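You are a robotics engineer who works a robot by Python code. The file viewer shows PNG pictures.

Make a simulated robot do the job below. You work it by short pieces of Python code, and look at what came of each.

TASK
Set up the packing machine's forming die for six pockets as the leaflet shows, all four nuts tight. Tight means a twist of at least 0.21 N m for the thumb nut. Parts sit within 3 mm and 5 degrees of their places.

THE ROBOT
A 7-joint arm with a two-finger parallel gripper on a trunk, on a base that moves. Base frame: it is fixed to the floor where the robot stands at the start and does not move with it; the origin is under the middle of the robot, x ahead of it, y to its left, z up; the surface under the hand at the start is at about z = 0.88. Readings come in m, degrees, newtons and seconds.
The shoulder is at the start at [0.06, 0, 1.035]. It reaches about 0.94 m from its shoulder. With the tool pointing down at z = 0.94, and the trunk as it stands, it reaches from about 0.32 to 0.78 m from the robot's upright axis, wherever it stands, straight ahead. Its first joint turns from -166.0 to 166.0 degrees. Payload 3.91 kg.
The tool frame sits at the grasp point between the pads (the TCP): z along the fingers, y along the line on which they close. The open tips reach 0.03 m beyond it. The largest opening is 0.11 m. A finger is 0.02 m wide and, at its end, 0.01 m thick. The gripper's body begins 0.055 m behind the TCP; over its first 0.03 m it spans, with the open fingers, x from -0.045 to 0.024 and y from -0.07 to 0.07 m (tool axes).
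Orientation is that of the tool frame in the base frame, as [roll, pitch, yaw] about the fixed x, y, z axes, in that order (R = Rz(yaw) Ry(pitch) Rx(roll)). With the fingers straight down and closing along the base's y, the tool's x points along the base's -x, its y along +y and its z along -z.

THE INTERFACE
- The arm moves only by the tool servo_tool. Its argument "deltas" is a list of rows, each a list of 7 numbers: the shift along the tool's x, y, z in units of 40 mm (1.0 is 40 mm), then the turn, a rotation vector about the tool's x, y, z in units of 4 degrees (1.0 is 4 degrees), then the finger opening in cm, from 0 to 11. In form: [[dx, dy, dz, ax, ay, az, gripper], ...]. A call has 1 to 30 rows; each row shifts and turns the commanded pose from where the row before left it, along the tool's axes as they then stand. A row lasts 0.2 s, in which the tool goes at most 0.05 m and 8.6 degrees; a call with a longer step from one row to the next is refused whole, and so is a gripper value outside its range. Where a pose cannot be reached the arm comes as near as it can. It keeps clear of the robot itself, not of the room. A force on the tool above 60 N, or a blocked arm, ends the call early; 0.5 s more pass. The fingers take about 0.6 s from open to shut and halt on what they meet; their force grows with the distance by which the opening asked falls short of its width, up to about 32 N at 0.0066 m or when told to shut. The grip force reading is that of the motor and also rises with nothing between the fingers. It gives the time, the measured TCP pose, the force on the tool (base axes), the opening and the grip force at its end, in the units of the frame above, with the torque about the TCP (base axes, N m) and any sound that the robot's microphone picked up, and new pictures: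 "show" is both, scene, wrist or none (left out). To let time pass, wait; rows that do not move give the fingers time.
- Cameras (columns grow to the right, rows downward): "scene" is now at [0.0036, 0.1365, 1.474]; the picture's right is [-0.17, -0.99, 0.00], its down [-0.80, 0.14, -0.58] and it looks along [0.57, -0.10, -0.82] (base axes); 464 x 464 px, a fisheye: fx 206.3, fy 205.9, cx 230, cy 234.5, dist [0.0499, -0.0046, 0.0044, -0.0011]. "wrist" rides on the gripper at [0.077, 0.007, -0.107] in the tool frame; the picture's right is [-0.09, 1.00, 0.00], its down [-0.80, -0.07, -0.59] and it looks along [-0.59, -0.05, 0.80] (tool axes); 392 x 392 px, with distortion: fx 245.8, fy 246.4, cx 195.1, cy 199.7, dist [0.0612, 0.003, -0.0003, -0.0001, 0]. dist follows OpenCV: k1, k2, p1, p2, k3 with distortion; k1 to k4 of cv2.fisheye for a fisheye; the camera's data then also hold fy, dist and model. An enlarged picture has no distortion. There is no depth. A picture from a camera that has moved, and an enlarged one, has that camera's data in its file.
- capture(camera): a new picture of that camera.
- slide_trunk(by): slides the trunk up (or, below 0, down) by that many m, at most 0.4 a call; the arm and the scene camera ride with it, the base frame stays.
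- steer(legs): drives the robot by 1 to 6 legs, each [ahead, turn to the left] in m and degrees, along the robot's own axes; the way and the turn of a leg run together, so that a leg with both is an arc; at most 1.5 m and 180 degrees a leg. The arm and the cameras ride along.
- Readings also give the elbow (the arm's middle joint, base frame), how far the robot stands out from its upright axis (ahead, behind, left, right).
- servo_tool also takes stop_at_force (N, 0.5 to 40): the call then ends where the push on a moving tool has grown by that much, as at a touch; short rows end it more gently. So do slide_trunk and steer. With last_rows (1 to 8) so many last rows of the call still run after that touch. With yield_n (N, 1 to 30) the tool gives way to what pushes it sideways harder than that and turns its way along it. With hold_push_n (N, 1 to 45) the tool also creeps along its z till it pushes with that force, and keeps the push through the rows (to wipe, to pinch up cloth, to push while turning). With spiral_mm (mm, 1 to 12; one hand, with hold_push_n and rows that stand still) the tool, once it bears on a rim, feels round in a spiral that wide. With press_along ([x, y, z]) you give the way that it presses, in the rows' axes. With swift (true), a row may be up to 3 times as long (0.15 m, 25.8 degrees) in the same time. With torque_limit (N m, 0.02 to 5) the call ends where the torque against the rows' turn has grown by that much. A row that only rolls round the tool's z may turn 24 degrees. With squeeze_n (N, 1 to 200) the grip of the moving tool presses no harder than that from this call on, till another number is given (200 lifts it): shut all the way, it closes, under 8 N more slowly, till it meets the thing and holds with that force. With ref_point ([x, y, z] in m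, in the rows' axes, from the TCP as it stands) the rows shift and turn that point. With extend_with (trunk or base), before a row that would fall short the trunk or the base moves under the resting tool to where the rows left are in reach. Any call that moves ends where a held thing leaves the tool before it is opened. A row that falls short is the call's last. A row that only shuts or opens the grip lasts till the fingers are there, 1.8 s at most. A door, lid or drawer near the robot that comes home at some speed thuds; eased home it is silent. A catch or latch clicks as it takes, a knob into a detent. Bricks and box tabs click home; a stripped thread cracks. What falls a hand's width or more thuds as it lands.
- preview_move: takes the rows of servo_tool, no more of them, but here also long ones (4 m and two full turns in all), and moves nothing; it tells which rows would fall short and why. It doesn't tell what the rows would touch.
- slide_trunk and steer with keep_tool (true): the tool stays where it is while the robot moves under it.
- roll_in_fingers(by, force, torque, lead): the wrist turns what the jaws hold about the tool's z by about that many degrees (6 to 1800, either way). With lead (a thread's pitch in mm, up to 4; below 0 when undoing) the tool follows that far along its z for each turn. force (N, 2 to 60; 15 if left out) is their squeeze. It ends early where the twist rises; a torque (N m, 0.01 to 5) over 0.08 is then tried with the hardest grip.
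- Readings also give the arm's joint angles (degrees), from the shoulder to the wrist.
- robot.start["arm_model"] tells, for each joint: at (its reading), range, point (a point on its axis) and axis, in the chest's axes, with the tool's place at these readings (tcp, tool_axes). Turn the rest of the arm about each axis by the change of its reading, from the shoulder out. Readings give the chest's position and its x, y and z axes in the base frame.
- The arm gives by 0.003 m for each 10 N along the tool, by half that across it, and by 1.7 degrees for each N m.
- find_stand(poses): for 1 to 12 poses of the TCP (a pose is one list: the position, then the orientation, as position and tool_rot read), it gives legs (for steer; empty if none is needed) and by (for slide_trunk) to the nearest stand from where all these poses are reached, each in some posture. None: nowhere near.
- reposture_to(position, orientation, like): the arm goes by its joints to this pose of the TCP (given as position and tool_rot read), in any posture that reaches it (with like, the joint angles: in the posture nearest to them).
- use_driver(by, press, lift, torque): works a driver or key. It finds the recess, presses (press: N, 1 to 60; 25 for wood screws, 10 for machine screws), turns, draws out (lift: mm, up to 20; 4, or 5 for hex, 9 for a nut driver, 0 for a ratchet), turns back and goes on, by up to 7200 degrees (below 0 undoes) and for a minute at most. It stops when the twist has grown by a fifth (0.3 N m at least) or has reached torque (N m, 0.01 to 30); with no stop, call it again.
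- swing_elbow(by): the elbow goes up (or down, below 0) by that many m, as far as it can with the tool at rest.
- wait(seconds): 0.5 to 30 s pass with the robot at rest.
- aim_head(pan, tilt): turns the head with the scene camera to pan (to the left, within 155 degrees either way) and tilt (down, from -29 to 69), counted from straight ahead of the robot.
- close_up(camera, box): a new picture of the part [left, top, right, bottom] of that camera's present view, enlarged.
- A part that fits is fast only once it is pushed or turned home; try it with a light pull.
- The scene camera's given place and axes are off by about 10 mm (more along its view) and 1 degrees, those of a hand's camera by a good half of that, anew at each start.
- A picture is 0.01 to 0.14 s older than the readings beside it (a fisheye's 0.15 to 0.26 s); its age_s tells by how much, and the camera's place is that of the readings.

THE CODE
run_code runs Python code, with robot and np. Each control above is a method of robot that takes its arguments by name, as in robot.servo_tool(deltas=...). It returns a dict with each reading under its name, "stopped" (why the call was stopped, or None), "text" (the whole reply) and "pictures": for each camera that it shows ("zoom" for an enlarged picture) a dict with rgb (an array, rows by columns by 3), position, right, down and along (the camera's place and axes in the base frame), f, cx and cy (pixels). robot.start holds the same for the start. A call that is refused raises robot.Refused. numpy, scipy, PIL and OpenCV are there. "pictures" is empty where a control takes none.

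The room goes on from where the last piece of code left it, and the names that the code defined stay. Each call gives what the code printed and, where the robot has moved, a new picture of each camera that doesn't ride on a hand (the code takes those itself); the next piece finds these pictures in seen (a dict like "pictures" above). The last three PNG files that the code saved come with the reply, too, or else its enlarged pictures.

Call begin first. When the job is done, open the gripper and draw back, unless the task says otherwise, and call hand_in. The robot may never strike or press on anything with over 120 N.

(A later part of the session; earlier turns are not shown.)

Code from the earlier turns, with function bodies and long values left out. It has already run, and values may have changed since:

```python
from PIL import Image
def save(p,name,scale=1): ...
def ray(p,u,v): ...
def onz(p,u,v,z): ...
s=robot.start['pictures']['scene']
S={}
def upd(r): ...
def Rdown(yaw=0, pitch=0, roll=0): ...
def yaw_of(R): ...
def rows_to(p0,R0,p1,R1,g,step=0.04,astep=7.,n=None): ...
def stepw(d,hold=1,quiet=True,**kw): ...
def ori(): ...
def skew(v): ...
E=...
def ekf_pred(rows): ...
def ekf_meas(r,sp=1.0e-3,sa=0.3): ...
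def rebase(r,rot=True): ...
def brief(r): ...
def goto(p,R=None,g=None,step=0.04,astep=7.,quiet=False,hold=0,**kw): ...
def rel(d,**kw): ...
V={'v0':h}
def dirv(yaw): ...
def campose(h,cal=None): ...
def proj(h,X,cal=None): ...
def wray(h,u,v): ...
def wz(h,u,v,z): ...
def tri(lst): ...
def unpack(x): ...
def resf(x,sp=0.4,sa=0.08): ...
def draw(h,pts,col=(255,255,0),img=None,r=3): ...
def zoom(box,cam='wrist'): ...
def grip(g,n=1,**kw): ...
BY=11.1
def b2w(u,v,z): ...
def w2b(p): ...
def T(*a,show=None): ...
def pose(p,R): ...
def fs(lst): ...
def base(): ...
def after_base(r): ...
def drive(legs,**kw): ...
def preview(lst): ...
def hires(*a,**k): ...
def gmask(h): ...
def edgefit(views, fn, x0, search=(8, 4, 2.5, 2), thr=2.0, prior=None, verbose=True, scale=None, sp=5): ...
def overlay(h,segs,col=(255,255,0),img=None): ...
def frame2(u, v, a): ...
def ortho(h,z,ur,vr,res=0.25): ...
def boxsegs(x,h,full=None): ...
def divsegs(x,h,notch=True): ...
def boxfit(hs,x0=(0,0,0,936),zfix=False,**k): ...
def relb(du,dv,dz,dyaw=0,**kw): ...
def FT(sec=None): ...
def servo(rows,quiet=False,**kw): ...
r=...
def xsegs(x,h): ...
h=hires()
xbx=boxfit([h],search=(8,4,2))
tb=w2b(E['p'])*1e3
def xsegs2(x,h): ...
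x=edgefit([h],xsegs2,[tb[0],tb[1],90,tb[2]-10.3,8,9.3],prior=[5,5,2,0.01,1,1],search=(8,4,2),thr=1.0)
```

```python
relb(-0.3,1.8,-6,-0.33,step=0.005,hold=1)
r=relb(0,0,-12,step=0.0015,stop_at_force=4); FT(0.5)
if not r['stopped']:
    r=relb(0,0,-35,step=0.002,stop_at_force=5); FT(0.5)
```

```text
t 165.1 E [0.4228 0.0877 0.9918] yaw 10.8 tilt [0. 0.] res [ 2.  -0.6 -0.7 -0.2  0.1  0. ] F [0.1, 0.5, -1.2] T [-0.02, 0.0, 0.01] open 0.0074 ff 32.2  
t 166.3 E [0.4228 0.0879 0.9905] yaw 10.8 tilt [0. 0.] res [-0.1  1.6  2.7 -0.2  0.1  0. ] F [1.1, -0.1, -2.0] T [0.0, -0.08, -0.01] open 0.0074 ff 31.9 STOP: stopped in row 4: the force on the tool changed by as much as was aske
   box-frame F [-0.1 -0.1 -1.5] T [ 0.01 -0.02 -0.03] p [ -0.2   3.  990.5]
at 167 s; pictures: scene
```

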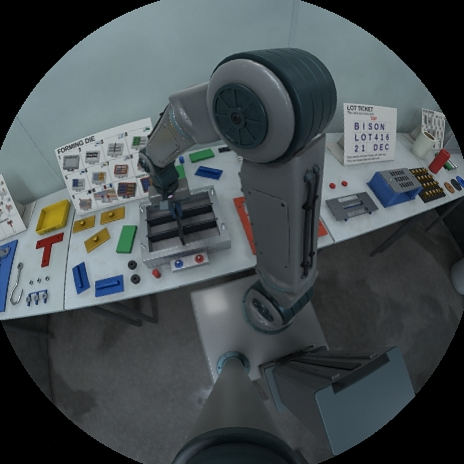

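```python
h=hires()
xbx=boxfit([h],search=(8,4,2))
tb=w2b(E['p'])*1e3
x=edgefit([h],xsegs2,[tb[0],tb[1],90,tb[2]-10.3,8,9.3],prior=[5,5,2,0.01,1,1],search=(8,4,2),thr=1.0); print(tb)
save(h,'a.png')
for i in range(3):
    relb(0,0,-0.8,hold=3,quiet=True); FT()
r=robot.close_up(camera='scene',box=[140,185,230,275]); save(r['pictures']['zoom'],'b.png',2)
```

```text
fit [ -0.11   0.15  -0.17 935.07] n 212 mad 0.22
fit [  0.41   0.95  89.65 980.19   8.02   9.43] n 152 mad 0.16
[ -0.2217   1.657  990.4932]
   box-frame F [ 0.6 -1.3 -0.2] T [-0.08  0.13  0.01] p [ -0.4   1.5 989.7]
   box-frame F [ 0.1 -2.4 -0.7] T [-0.09  0.12 -0.02] p [ -0.4   1.5 989.8]
   box-frame F [-0.  -1.2 -0.4] T [-0.07  0.15  0.04] p [ -0.5   1.3 989.6]
at 170 s; pictures: scene, a.png, b.png
```

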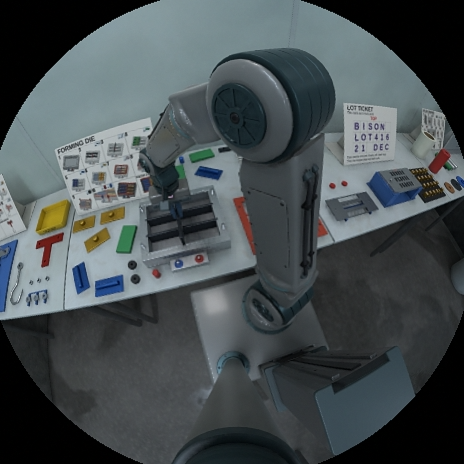

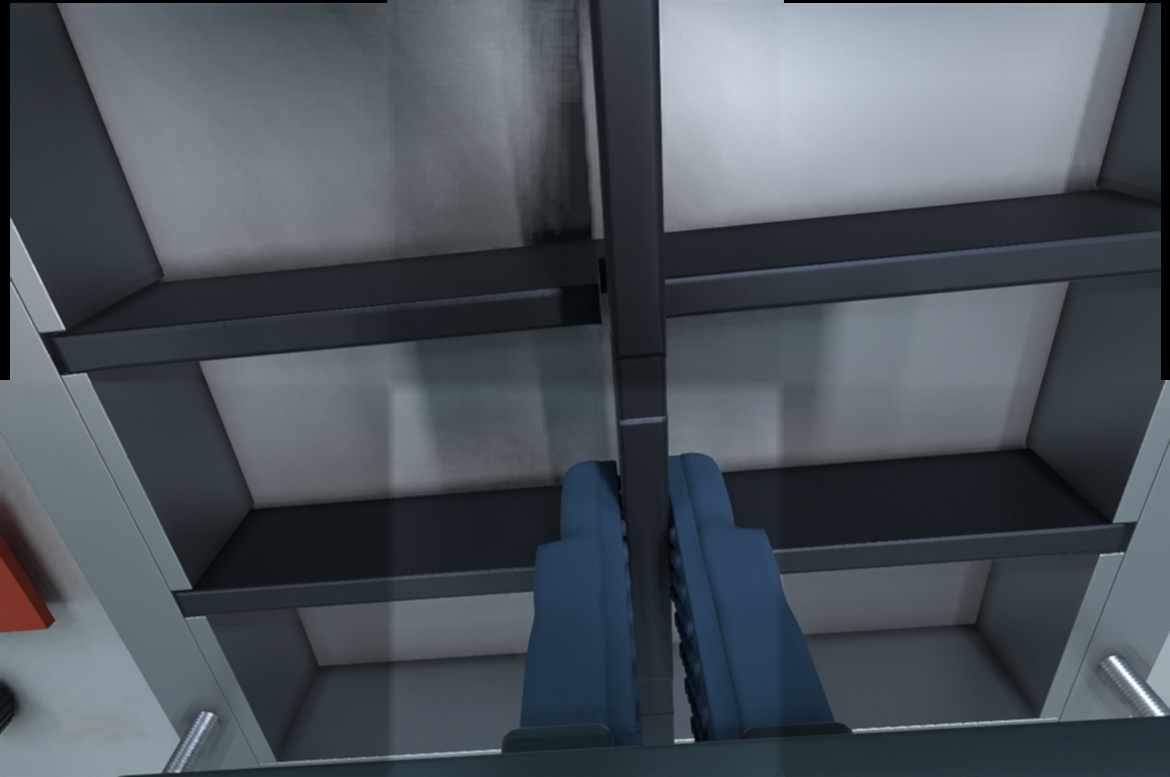

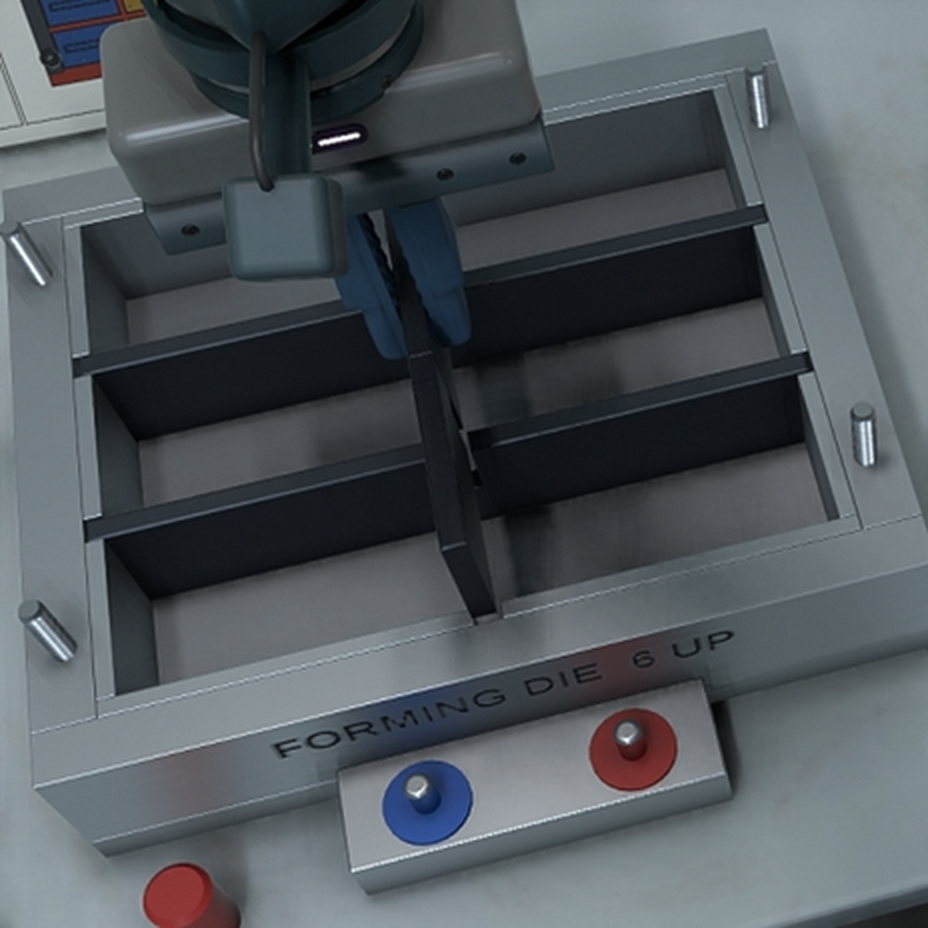

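```python
relb(0,0,4,hold=1)
relb(-0.2,-0.9,0,0.17,hold=1)
def xfit():
    h=hires(); xbx=boxfit([h],search=(8,4,2)); tb=w2b(E['p'])*1e3
    x=edgefit([h],xsegs2,[tb[0],tb[1],90,tb[2]-10.3,8,9.3],prior=[5,5,2,0.01,1,1],search=(8,4,2),thr=1.0); print(tb,'need',xbx[:2]-x[:2],xbx[2]-x[2]+90)
    return h
h=xfit()
```

```text
t 170.1 E [0.4227 0.0878 0.992 ] yaw 10.8 tilt [0.1 0.1] res [-1.  -0.4 -0.2 -0.1 -0.1  0. ] F [-0.3, 0.3, -1.1] T [-0.03, 0.0, -0.02] open 0.0074 ff 31.8  
t 170.7 E [0.4225 0.0867 0.9919] yaw 11.0 tilt [0.1 0.1] res [-1.1 -2.2 -0.5 -0.1  0.  -0.2] F [0.3, 0.4, -2.2] T [-0.02, -0.01, -0.01] open 0.0074 ff 32.2  
fit [  0.33   0.75   0.03 935.25] n 214 mad 0.18
fit [ -0.12  -0.25  89.86 981.6    8.03   9.42] n 149 mad 0.16
[ -0.7624   0.4712 991.898 ] need [0.4535 0.9909] 0.1690546878815411
at 171 s; pictures: scene, 358_zoom.png, 359_zoom.png, 360_zoom.png
```

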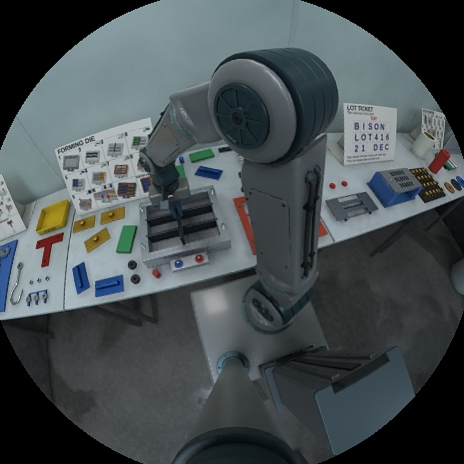

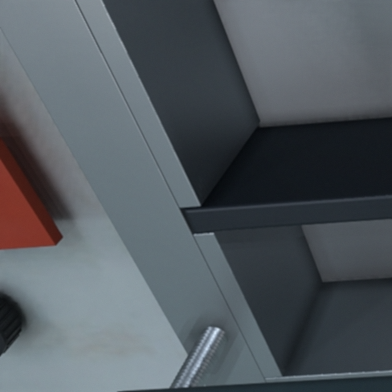

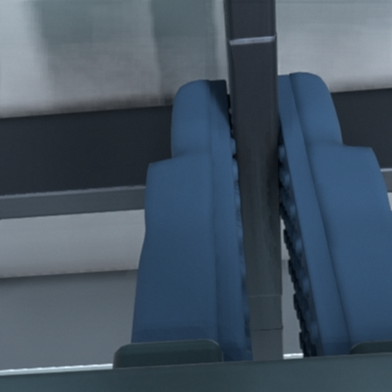

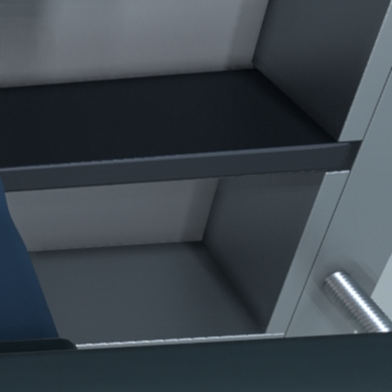

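```python
def xfit():
    h=hires(); save(h,'a.png'); xbx=boxfit([h],search=(8,4,2)); tb=w2b(E['p'])*1e3
    x=edgefit([h],xsegs2,[tb[0],tb[1],90,tb[2]-10.3,8,9.3],prior=[5,5,2,0.01,1,1],search=(8,4,2),thr=1.0); print(tb,'need',xbx[:2]-x[:2],xbx[2]-x[2]+90)
    return h
relb(0.2,0.7,0,0.15,hold=2)
h=xfit()
r=relb(0,0,-10,step=0.001,stop_at_force=4); FT(0.5)
```

```text
t 171.3 E [0.4226 0.0873 0.9918] yaw 11.1 tilt [0.1 0.1] res [ 0.2 -0.6 -0.5 -0.1  0.   0.1] F [0.0, -0.3, -2.6] T [0.01, -0.02, 0.01] open 0.0074 ff 32.2  
   >> mean force: [-0.01, -0.42, -2.48]
fit [  0.29   0.58  -0.31 935.78] n 212 mad 0.17
fit [  0.08   0.38  90.01 981.5    8.04   9.42] n 152 mad 0.20
[ -0.5639   1.1098 991.7982] need [0.2094 0.2007] -0.3164182651381253
t 173.8 E [0.4226 0.0873 0.9816] yaw 11.1 tilt [0.1 0.1] res [-0.  -0.5 -0.9 -0.2 -0.   0.1] F [-1.0, -1.4, -0.2] T [-0.04, 0.03, -0.01] open 0.0074 ff 32.4  
   box-frame F [-0.2 -1.  -0.9] T [-0.06  0.02 -0.08] p [ -0.7   0.6 980.8]
at 174 s; pictures: scene, a.png
```

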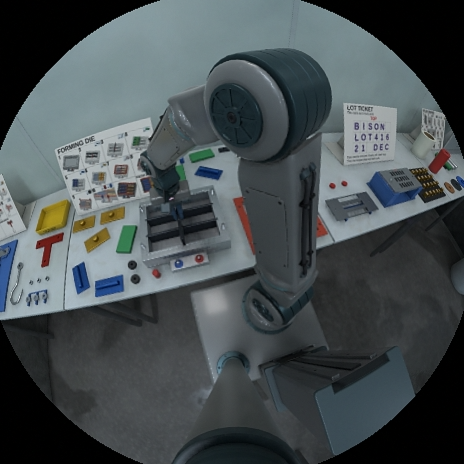

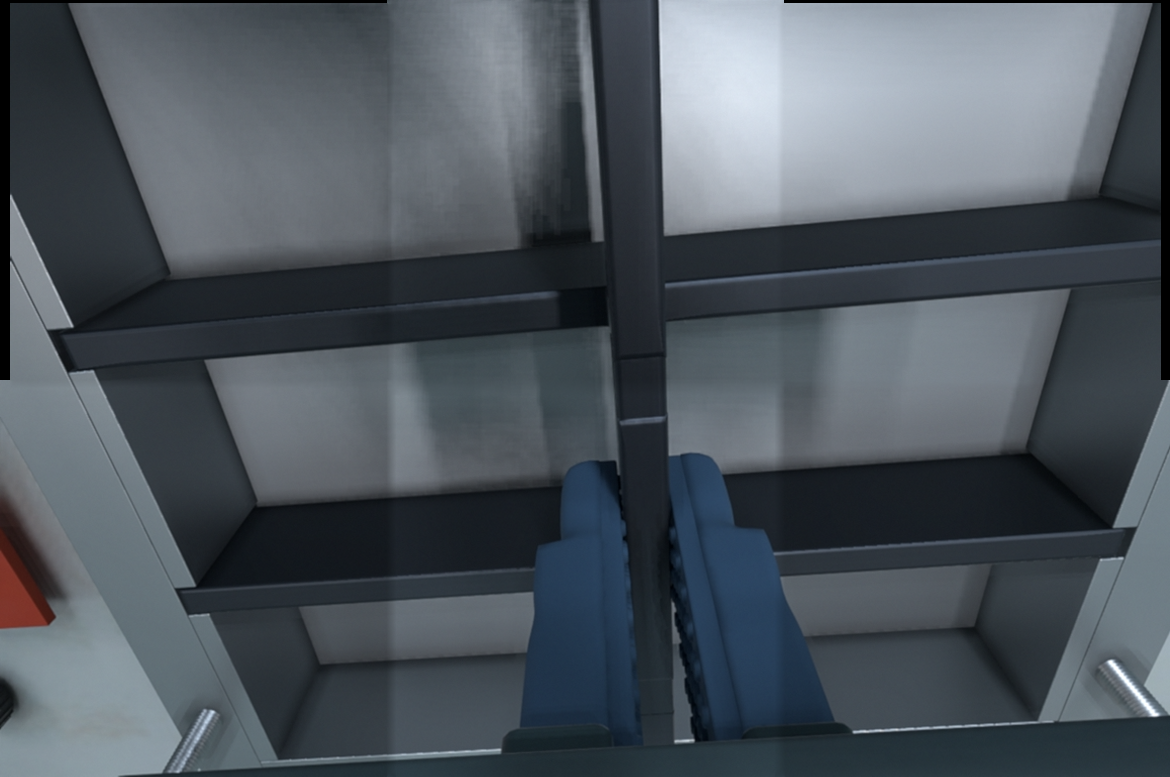

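```python
relb(0,-0.3,-1,-0.15,hold=1); FT()
r=relb(0,0,-36,step=0.002,stop_at_force=6); FT(0.5)
h=hires(); save(h,'a.png')
```

```text
t 174.9 E [0.4227 0.087  0.9807] yaw 11.0 tilt [0.1 0.1] res [ 0.2  0.3  0.6 -0.2 -0.   0.2] F [-0.8, -0.7, -1.5] T [-0.01, -0.02, -0.06] open 0.0074 ff 31.7  
   box-frame F [-0.9 -0.5 -1.5] T [-0.01 -0.02 -0.06] p [ -0.3   1.  981.2]
t 179.1 E [0.4227 0.0869 0.945 ] yaw 11.0 tilt [0.1 0.1] res [ 0.2 -0.9  2.2  0.  -0.2  0.1] F [-0.8, -0.9, 0.8] T [0.09, -0.31, -0.07] open 0.0074 ff 31.5  
   box-frame F [-0.9 -0.7  1.2] T [ 0.   -0.25 -0.03] p [ -0.4  -0.2 946.9]
at 180 s; pictures: scene, a.png
```

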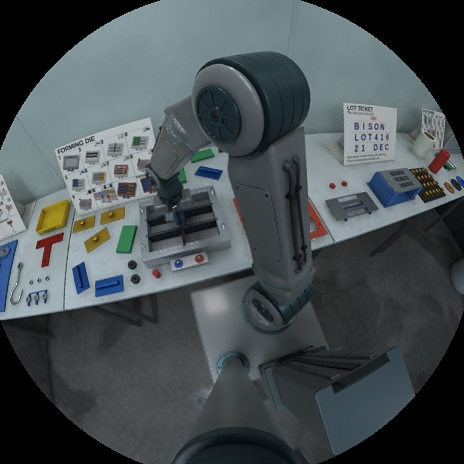

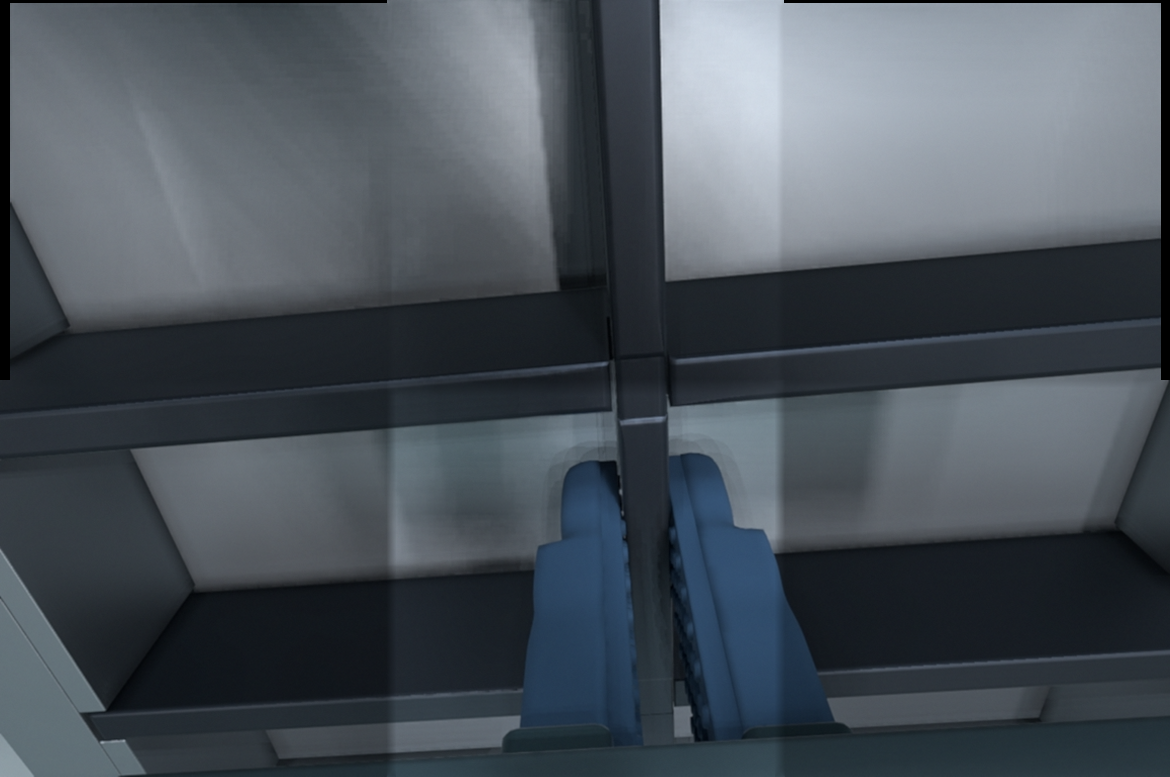

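```python
grip(2.0,2); relb(0,0,40,step=0.02,quiet=True)
goto(b2w(-0.06,0.0,1.11),Rdown(BY),g=11,hold=1); h=V['b1']=hires(); xbx=boxfit([h]); save(h,'a.png')
goto(b2w(0.25,-0.09,1.08),Rdown(BY),hold=1); h=V['g0']=hires(); save(h,'b.png')
goto(b2w(0.27,-0.16,1.08),Rdown(BY+60),hold=1); h=V['g1']=hires(); save(h,'c.png')
```

```text
t 180.4 E [0.4228 0.087  0.9451] yaw 11.0 tilt [0.1 0. ] res [ 0.7  0.1  0.9  0.2 -0.   0.1] F [0.2, -0.1, 0.3] T [0.0, -0.02, 0.0] open 0.0204 ff 0.1  
   >> mean force: [0.0, -0.26, 0.15]
t 182.8 E [0.3644 0.0748 1.11  ] yaw 11.1 tilt [ 0. -0.] res [-0.9  0.1  0.2  0.1 -0.1 -0.1] F [-0.1, 0.2, 0.3] T [-0.03, 0.0, 0.01] open 0.1102 ff 0.0  
fit [  0.7   -0.57   0.07 934.73] n 404 mad 0.23
t 185.2 E [0.6864 0.0457 1.0801] yaw 11.1 tilt [-0. -0.] res [ 2.  -1.9  0.4  0.1  0.  -0.1] F [0.8, -0.3, -0.8] T [-0.01, 0.01, 0.0] open 0.1102 ff 0.0  
t 187.5 E [ 0.7194 -0.0185  1.0801] yaw 71.1 tilt [-0.  0.] res [1.6 0.3 0.8 0.1 0.2 0.3] F [0.7, 0.5, -0.5] T [0.0, -0.01, 0.01] open 0.1102 ff 0.1
at 188 s; pictures: scene, a.png, b.png, c.png
```

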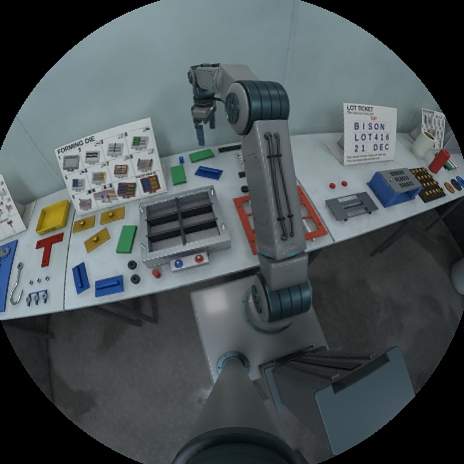

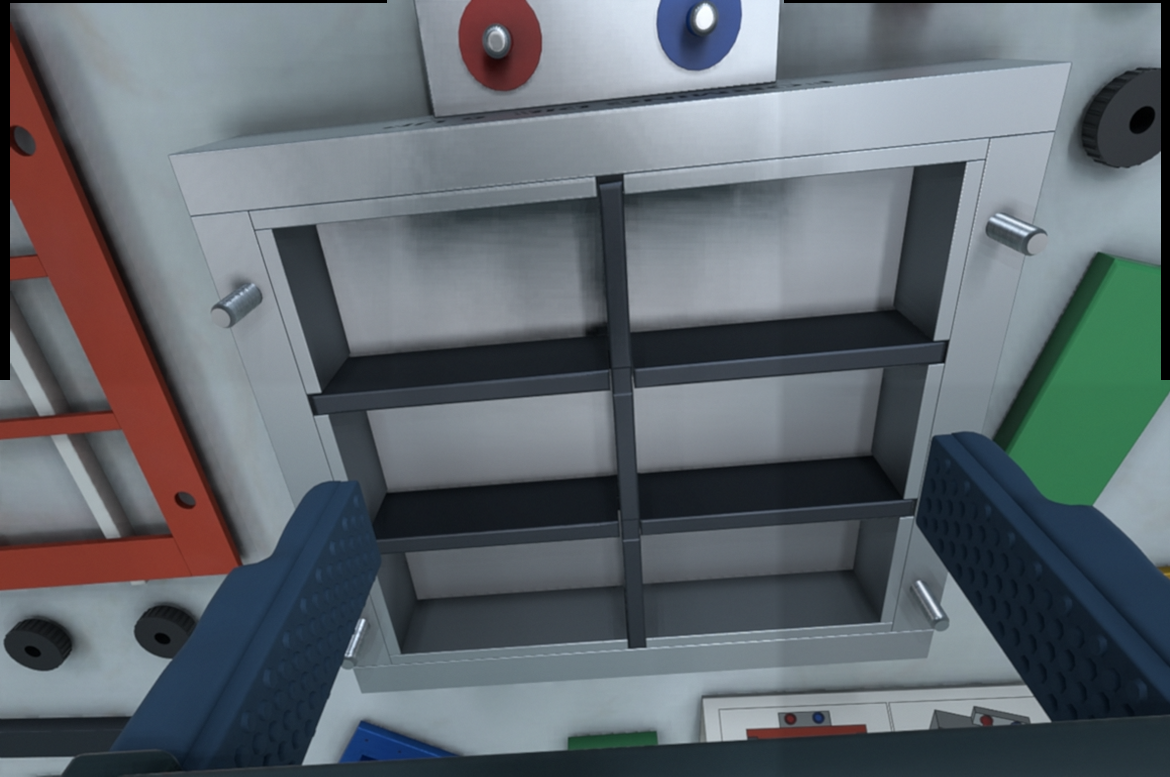

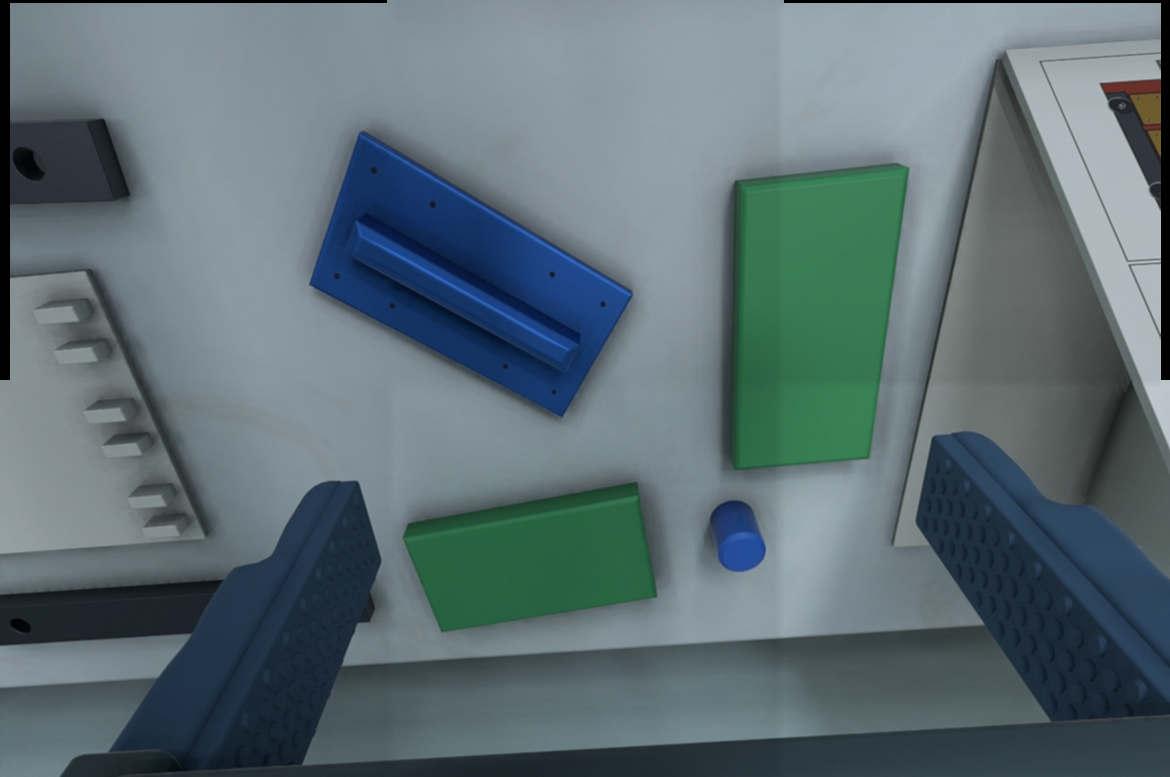

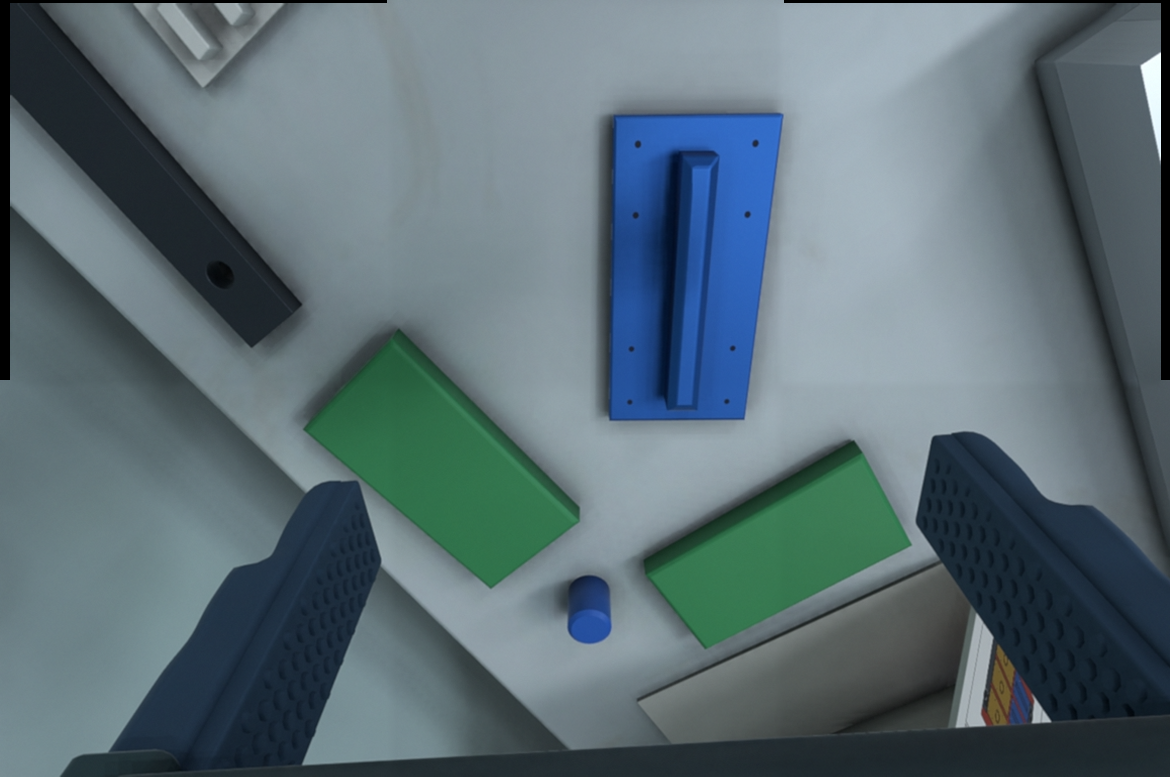

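```python
g0,g1=V['g0'],V['g1']
for n,a,c in [('g2 FL',(909,169),(911,545)),('g2 FR',(739,186),(863,456)),('g2 BR',(736,469),(646,573)),('g2 BL',(869,458),(706,648)),
 ('g3 FR',(404,538),(394,341)),('g3 FL',(638,497),(579,521)),('g3 BL',(657,597),(491,588)),('g3 BR',(441,631),(304,429)),('g3 FR bottom',(408,524),(399,329)),('g3 FL bottom',(637,483),(578,507)),
 ('b3 1',(361,133),(783,114)),('b3 2',(632,294),(744,419)),('b3 3',(562,416),(610,419)),('b3 4',(311,286),(616,115)),
 ('rib top1',(361,224),(712,167)),('rib top2',(571,352),(692,405)),('rib top3',(565,361),(677,405)),('rib top4',(355,242),(692,167)),
 ('cap top',(742,551),(590,626)),('stand back',(894,545),(638,700))]:
    T(g0,a,g1,c,show=n)
T(g0,(1005,50),V['v5'],(730,283),V['b1'],(702,697),show='leaf corner')
T(g0,(1104,85),V['v5'],(778,318),show='leaf pic corner')
# plane of leaflet, from several picture points
T(V['v5'],(828,306),V['v1'],(505,700),V['v2'],(254,551),show='leaf red dot')
T(V['v5'],(821,404),V['v2'],(173,589),show='leaf ring3');T(V['v5'],(818,341),V['v2'],(224,557),V['v1'],(487,720),show='leaf ring1')
print(w2b(onz(s,186,131,1.05)),w2b(onz(s,186,131,1.1)))
```

```text
g2 FL [0.6373 0.1407 0.8875] box [220.4  12.1 887.5] err [2.8 2.1]
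g2 FR [0.6487 0.0835 0.8919] box [220.5 -46.2 891.9] err [4.9 3.9]
g2 BR [0.7557 0.1075 0.8863] box [330.2 -43.2 886.3] err [0.7 0.7]
g2 BL [0.7441 0.1627 0.8873] box [329.4  13.2 887.3] err [1.1 0.9]
g3 FR [ 0.8049 -0.0361  0.8897] box [ 350.8 -193.6  889.7] err [1.  1.2]
g3 FL [0.7726 0.067  0.8888] box [339.  -86.2 888.8] err [0.7 0.7]
g3 BL [0.8268 0.0846 0.888 ] box [395.5 -79.4 888. ] err [0.8 0.8]
g3 BR [ 0.8593 -0.0197  0.8885] box [ 407.4 -188.   888.5] err [0.9 1.1]
g3 FR bottom [ 0.8053 -0.0368  0.8767] box [ 351.1 -194.4  876.7] err [0.7 0.9]
g3 FL bottom [0.7734 0.0675 0.8745] box [339.9 -85.9 874.5] err [1. 1.]
b3 1 [ 0.6469 -0.047   0.8821] box [ 193.7 -173.9  882.1] err [1.3 1.3]
b3 2 [0.6899 0.0528 0.8816] box [255.  -84.2 881.6] err [2.5 2.2]
b3 3 [0.742  0.0305 0.8812] box [ 301.9 -116.2  881.2] err [1.3 1.3]
b3 4 [ 0.6988 -0.0692  0.8832] box [ 240.3 -205.7  883.2] err [0.4 0.5]
rib top1 [ 0.6738 -0.0447  0.8959] box [ 220.5 -176.9  895.9] err [5.3 5.6]
rib top2 [0.7081 0.031  0.8991] box [ 268.7 -109.1  899.1] err [0.3 0.3]
rib top3 [0.7132 0.0294 0.8964] box [ 273.4 -111.7  896.4] err [1.7 1.7]
rib top4 [ 0.6799 -0.0473  0.8956] box [ 226.  -180.6  895.6] err [5.  5.3]
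cap top [0.7882 0.1154 0.9009] box [363.6 -41.7 900.9] err [1.3 1.2]
stand back [0.7937 0.1964 0.8734] box [384.6  36.7 873.4] err [0.6 0.5]
leaf corner [0.6012 0.1601 0.8835] box [188.7  38.1 883.5] err [0.3 1.  0.8]
leaf pic corner [0.6069 0.1857 0.9016] box [199.2  62.1 901.6] err [1.  0.6]
leaf red dot [0.5995 0.21   0.8991] box [196.6  87.4 899.1] err [1.3 2.1 2.6]
leaf ring3 [0.6243 0.2077 0.9447] box [220.5  80.4 944.7] err [1.6 1.7]
leaf ring1 [0.6103 0.2063 0.9132] box [206.5  81.7 913.2] err [0.9 2.4 1.7]
[0.4858 0.0069 1.05  ] [0.381  0.0214 1.1   ]
at 188 s; pictures: none, as the robot has not moved
```

```python
print('table back edge',w2b(wz(g0,640,648,0.878)))
goto(b2w(0.1,-0.1,1.13),Rdown(BY+20),quiet=True)
goto(b2w(-0.04,0.24,1.12),Rdown(BY),hold=1); h=V['l0']=hires(); save(h,'a.png')
sc=robot.capture(camera='scene')['pictures']['scene']
zz=robot.close_up(camera='scene',box=[220,0,340,150])['pictures']['zoom']; save(zz,'c.png',2); zw=zz
goto(b2w(-0.03,0.20,1.12),Rdown(BY+75),hold=1); h=V['l1']=hires(); save(h,'b.png')
```

```text
table back edge [ 0.4355 -0.0889  0.878 ]
t 192.0 E [0.3386 0.3146 1.1205] yaw 11.0 tilt [-0.  0.] res [ 1.8  0.9  1.4 -0.1 -0.1 -0.1] F [0.2, 0.1, 0.1] T [-0.03, 0.03, 0.0] open 0.1102 ff 0.2  
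t 194.6 E [0.356  0.2769 1.1197] yaw 86.1 tilt [ 0. -0.] res [ 2.4 -0.2 -1.3  0.3 -0.   0. ] F [-0.1, 1.3, -0.5] T [-0.01, -0.01, -0.02] open 0.1102 ff 0.0
at 195 s; pictures: scene, a.png, c.png, b.png
```

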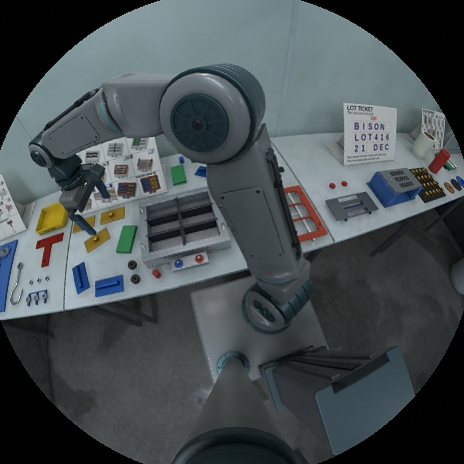

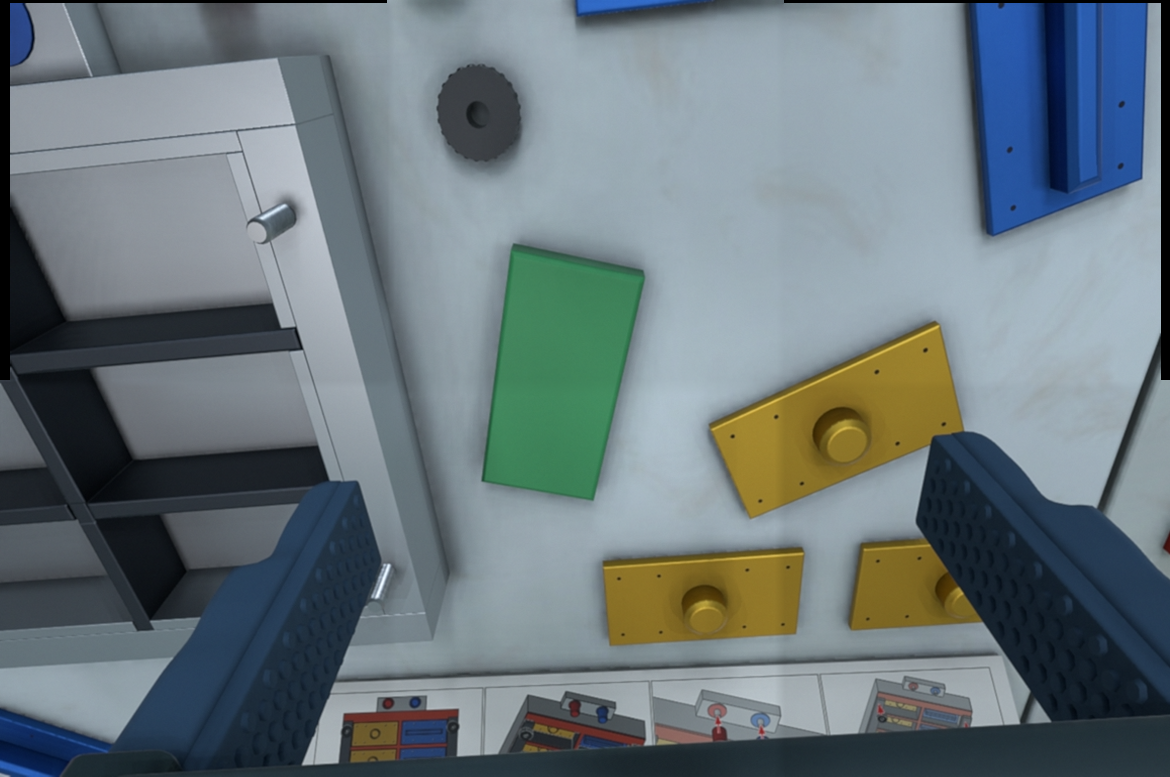

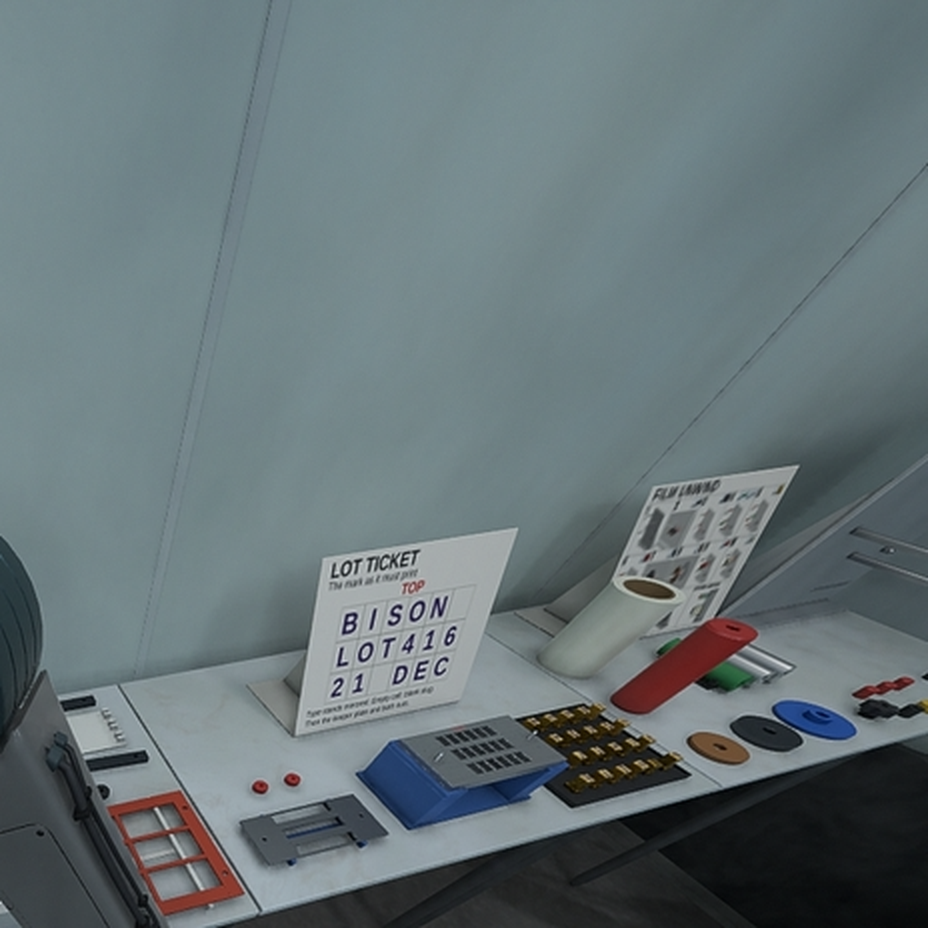

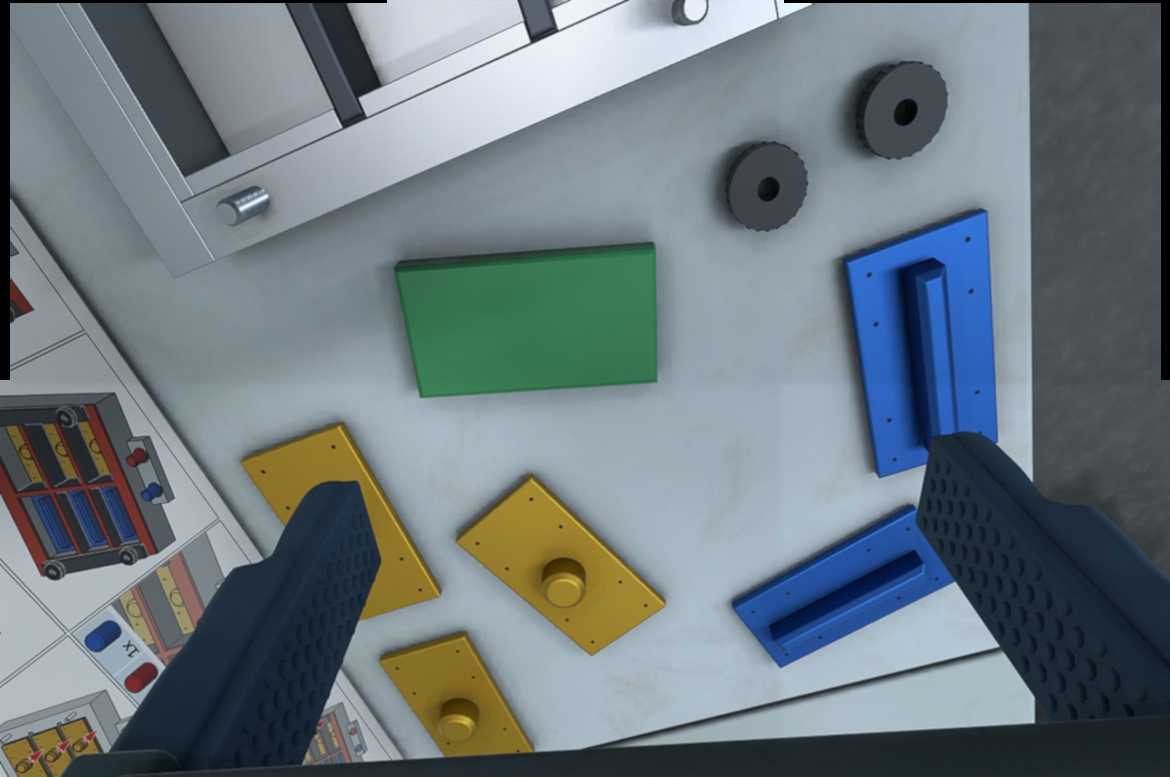

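```python
o,a=ray(zw,270/2,0); _,c=ray(zw,135/2,680/2); n=np.cross(a,c)
for hh,uv in [(V['d5'],(975,688)),(V['d0'],(322,748)),(V['v5'],(20,600))]:
    o2,d2=wray(hh,*uv); t=((o-o2)@n)/(d2@n); print('wall seam',w2b(o2+t*d2))
l0,l1=V['l0'],V['l1']
for n,a,c in [('g1 FR',(512,252),(657,249)),('g1 FL',(645,278),(657,381)),('g1 BL',(594,500),(420,397)),('g1 BR',(483,481),(394,268)),
 ('y3 a',(710,427),(532,477)),('y3 b',(938,323),(666,604)),('y3 d',(751,517),(457,541)),('y3 knob',(845,441),(564,591)),
 ('y2 a',(603,564),(343,425)),('y2 b',(803,551),(440,595)),('y2 d',(610,645),(241,462)),('y1 a',(862,546),(467,634)),('y1 d',(850,630),(380,661)),('y1 knob',(962,603),(459,727)),
 ('nut1',(478,114),(768,188)),('b1 a',(992,235),(733,605)),('b1 b',(1142,179),(780,666)),('b2 a',(578,14),(844,261)),('box BL bottom',(448,573),(0,0))][:-1]:
    T(l0,a,l1,c,show=n)
def rectsegs(x,h,sides=True):
    u,v,a,z,L,W,t=x; f=frame2(u,v,a); o=campose(h)[0]
    C=[(L/2,W/2),(-L/2,W/2),(-L/2,-W/2),(L/2,-W/2)]; S_=[]
    for i in range(4):
        p,q=C[i],C[(i+1)%4]; m=f((p[0]+q[0])/2,(p[1]+q[1])/2,z); out=m-f(0,0,z)
        vis=(o-m)@out>0
        zz_=z-t if vis else z
        S_.append((f(*p,zz_),f(*q,zz_)))
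    return S_
xg=edgefit([l0,l1],rectsegs,[8,218,-14,890,108,56,12],prior=[10,10,5,5,5,5,5],search=(12,8,4,2))
Image.fromarray(overlay(l1,rectsegs(xg,l1))).save('a.png')
```

```text
wall seam [ 0.4811 -0.5689  0.8369]
wall seam [ 0.4352 -0.5421  0.8907]
wall seam [ 0.4893 -0.5729  0.8556]
g1 FR [0.3377 0.2729 0.8928] box [-48.1 199.5 892.8] err [0.4 0.4]
g1 FL [0.3428 0.3287 0.89  ] box [-32.4 253.4 890. ] err [1. 1.]
g1 BL [0.451  0.3199 0.8891] box [ 72.  223.8 889.1] err [1.2 1.3]
g1 BR [0.446  0.264  0.8894] box [ 56.4 170.  889.4] err [1.  1.2]
y3 a [0.409  0.3714 0.8822] box [ 40.8 282.5 882.2] err [1.4 1.4]
y3 b [0.3498 0.462  0.8816] box [  0.1 382.8 881.6] err [1.5 1.2]
y3 d [0.4559 0.4028 0.8822] box [ 92.9 304.3 882.2] err [0.9 0.9]
y3 knob [0.4025 0.4317 0.8985] box [ 46.  342.9 898.5] err [2.2 1.9]
y2 a [0.4928 0.3297 0.8837] box [115.  225.4 883.7] err [1.1 1.3]
y2 b [0.4741 0.436  0.882 ] box [117.1 333.3 882. ] err [1.6 1.5]
y2 d [0.5491 0.3407 0.8839] box [172.4 225.4 883.9] err [0.9 1. ]
y1 a [0.466  0.4651 0.8837] box [114.8 363.5 883.7] err [0.4 0.4]
y1 d [0.5214 0.476  0.8856] box [171.2 363.4 885.6] err [0.5 0.5]
y1 knob [0.4811 0.517  0.9063] box [139.5 411.5 906.3] err [0.2 0.2]
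nut1 [0.2921 0.2578 0.8892] box [-95.9 193.5 889.2] err [1.9 1.8]
b1 a [0.3125 0.4713 0.8788] box [-34.7 399.1 878.8] err [0.1 0.1]
b1 b [0.2861 0.5224 0.879 ] box [-50.8 454.3 879. ] err [0.1 0.1]
b2 a [0.2585 0.2921 0.88  ] box [-122.2  233.6  880. ] err [3.  2.5]
fit [ 10.52 210.91 -15.96 894.81 109.42  55.76  12.41] n 244 mad 0.06
at 195 s; pictures: a.png
```

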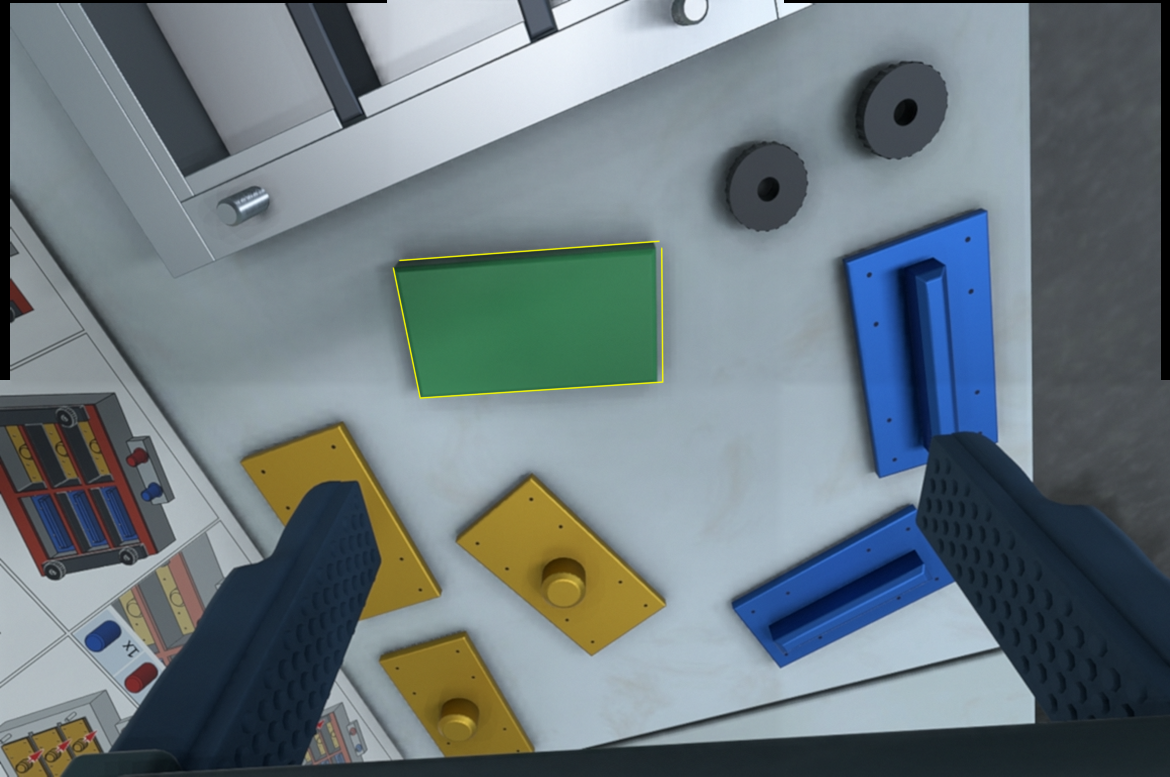

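```python
def chroma(h,kind):
    a=h['rgb'].astype(np.float32)+8; r,g,b=a[...,0],a[...,1],a[...,2]
    if kind=='g': c=(g-0.5*(r+b))/(r+g+b)*600
    if kind=='b': c=(b-r)/(r+g+b)*400
    if kind=='y': c=(0.5*(r+g)-b)/(r+g+b)*500
    if kind=='r': c=(r-g)/(r+g+b)*500
    c=np.clip(c+40,1,255); h2=dict(h); h2['rgb']=np.repeat(np.maximum(c*c/255,0.01)[...,None],3,2); h2['rgb'][h['rgb'].max(2)==0]=0
    return h2
xg=edgefit([chroma(l0,'g'),chroma(l1,'g')],rectsegs,[12,211.5,-16,890,108,56,12],prior=[10,10,5,5,5,5,5],search=(8,4,2))
G1Y=BY+xg[2]
goto(b2w(xg[0]*1e-3,xg[1]*1e-3,1.02),Rdown(G1Y),g=0.2,quiet=True)
goto(b2w(xg[0]*1e-3,xg[1]*1e-3,0.928),Rdown(G1Y),step=0.02,hold=1)
def probe(maxd=14,stepmm=1.0,thr=2.0):
    F0=np.array(upd(robot.wait(seconds=0.6)).get('mean force',S['r']['contact_force']))
    for i in range(int(maxd/stepmm)):
        r=relb(0,0,-stepmm,hold=3,quiet=True); F=np.array(r['mean force'])-F0
        print('%.1f'%(E['p'][2]*1e3),'%.1f'%(r['position'][2]*1e3),F.round(1),end=' | ')
        if F[2]>thr: break
    print()
    return E['p'][2]+F[2]*0.0003
zc=probe(); print('contact TCP z',zc)
```

```text
fit [  9.41 211.23 -15.92 894.84 111.27  55.27   1.87] n 248 mad 0.07
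t 199.2 E [0.3916 0.2954 0.928 ] yaw -4.8 tilt [0. 0.] res [-1.6 -0.  -0.1  0.  -0.   0.2] F [-0.1, -0.2, 0.3] T [0.01, -0.03, -0.02] open 0.0001 ff 22.5  
927.2 928.2 [-0.2 -0.1  0.2] | 926.2 928.3 [-0.2 -0.2 -0.3] | 925.3 926.1 [-0.3 -0.2  0.4] | 924.3 926.1 [-0.6 -0.5  2.9] | 
contact TCP z 0.9251790022847445
at 203 s; pictures: scene
```

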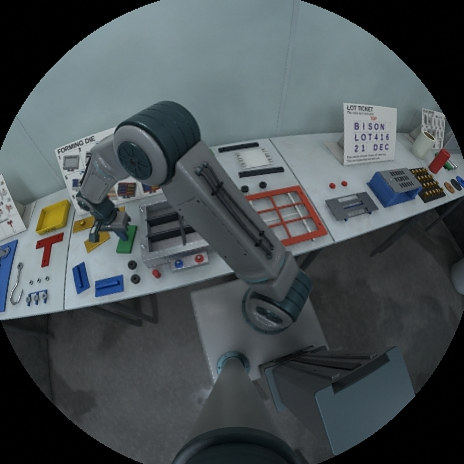

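```python
relb(0,0,25,step=0.02,quiet=True)
goto(b2w(-0.04,0.30,0.95),Rdown(G1Y),quiet=True)
goto(b2w(-0.04,0.30,0.918),Rdown(G1Y),step=0.02,hold=1,quiet=True)
zt=probe(); print('table',zt)
relb(0,0,100,step=0.03,quiet=True)
goto(b2w(0.0,0.127,1.02),Rdown(BY),quiet=True)
goto(b2w(0.0,0.127,0.974),Rdown(BY),step=0.02,hold=1,quiet=True)
zb=probe(); print('rim',zb)
h=hires(); save(h,'a.png'); V['touch']=h
relb(0,0,50,step=0.03,quiet=True)
```

```text
916.8 915.7 [-0.   0.1 -0.1] | 915.6 913.8 [-0.1  0.6  0.1] | 914.5 913.4 [-0.2  0.2 -0.4] | 913.5 913.8 [-0.5  0.5 -0.2] | 912.4 911.3 [-0.5  0.3 -0.8] | 911.4 911.4 [-0.   0.3 -0.5] | 910.5 911.1 [-0.4  0.2 -0.3] | 909.5 909.9 [-0.   0.3  0.7] | 908.5 909.9 [-1.7 -0.6  2.9] | 
table 0.9093706459064137
972.7 972.6 [0.2 0.3 0.7] | 971.8 971.9 [-0.2  0.2  0.4] | 970.8 971.9 [-0.4  0.3  0.5] | 969.8 970.4 [-0.2  0.6  0.3] | 968.9 969.5 [-0.   0.7  0.2] | 967.9 969.4 [-0.4 -0.2  3.4] | 
rim 0.9689062681152298
at 226 s; pictures: scene, a.png
```

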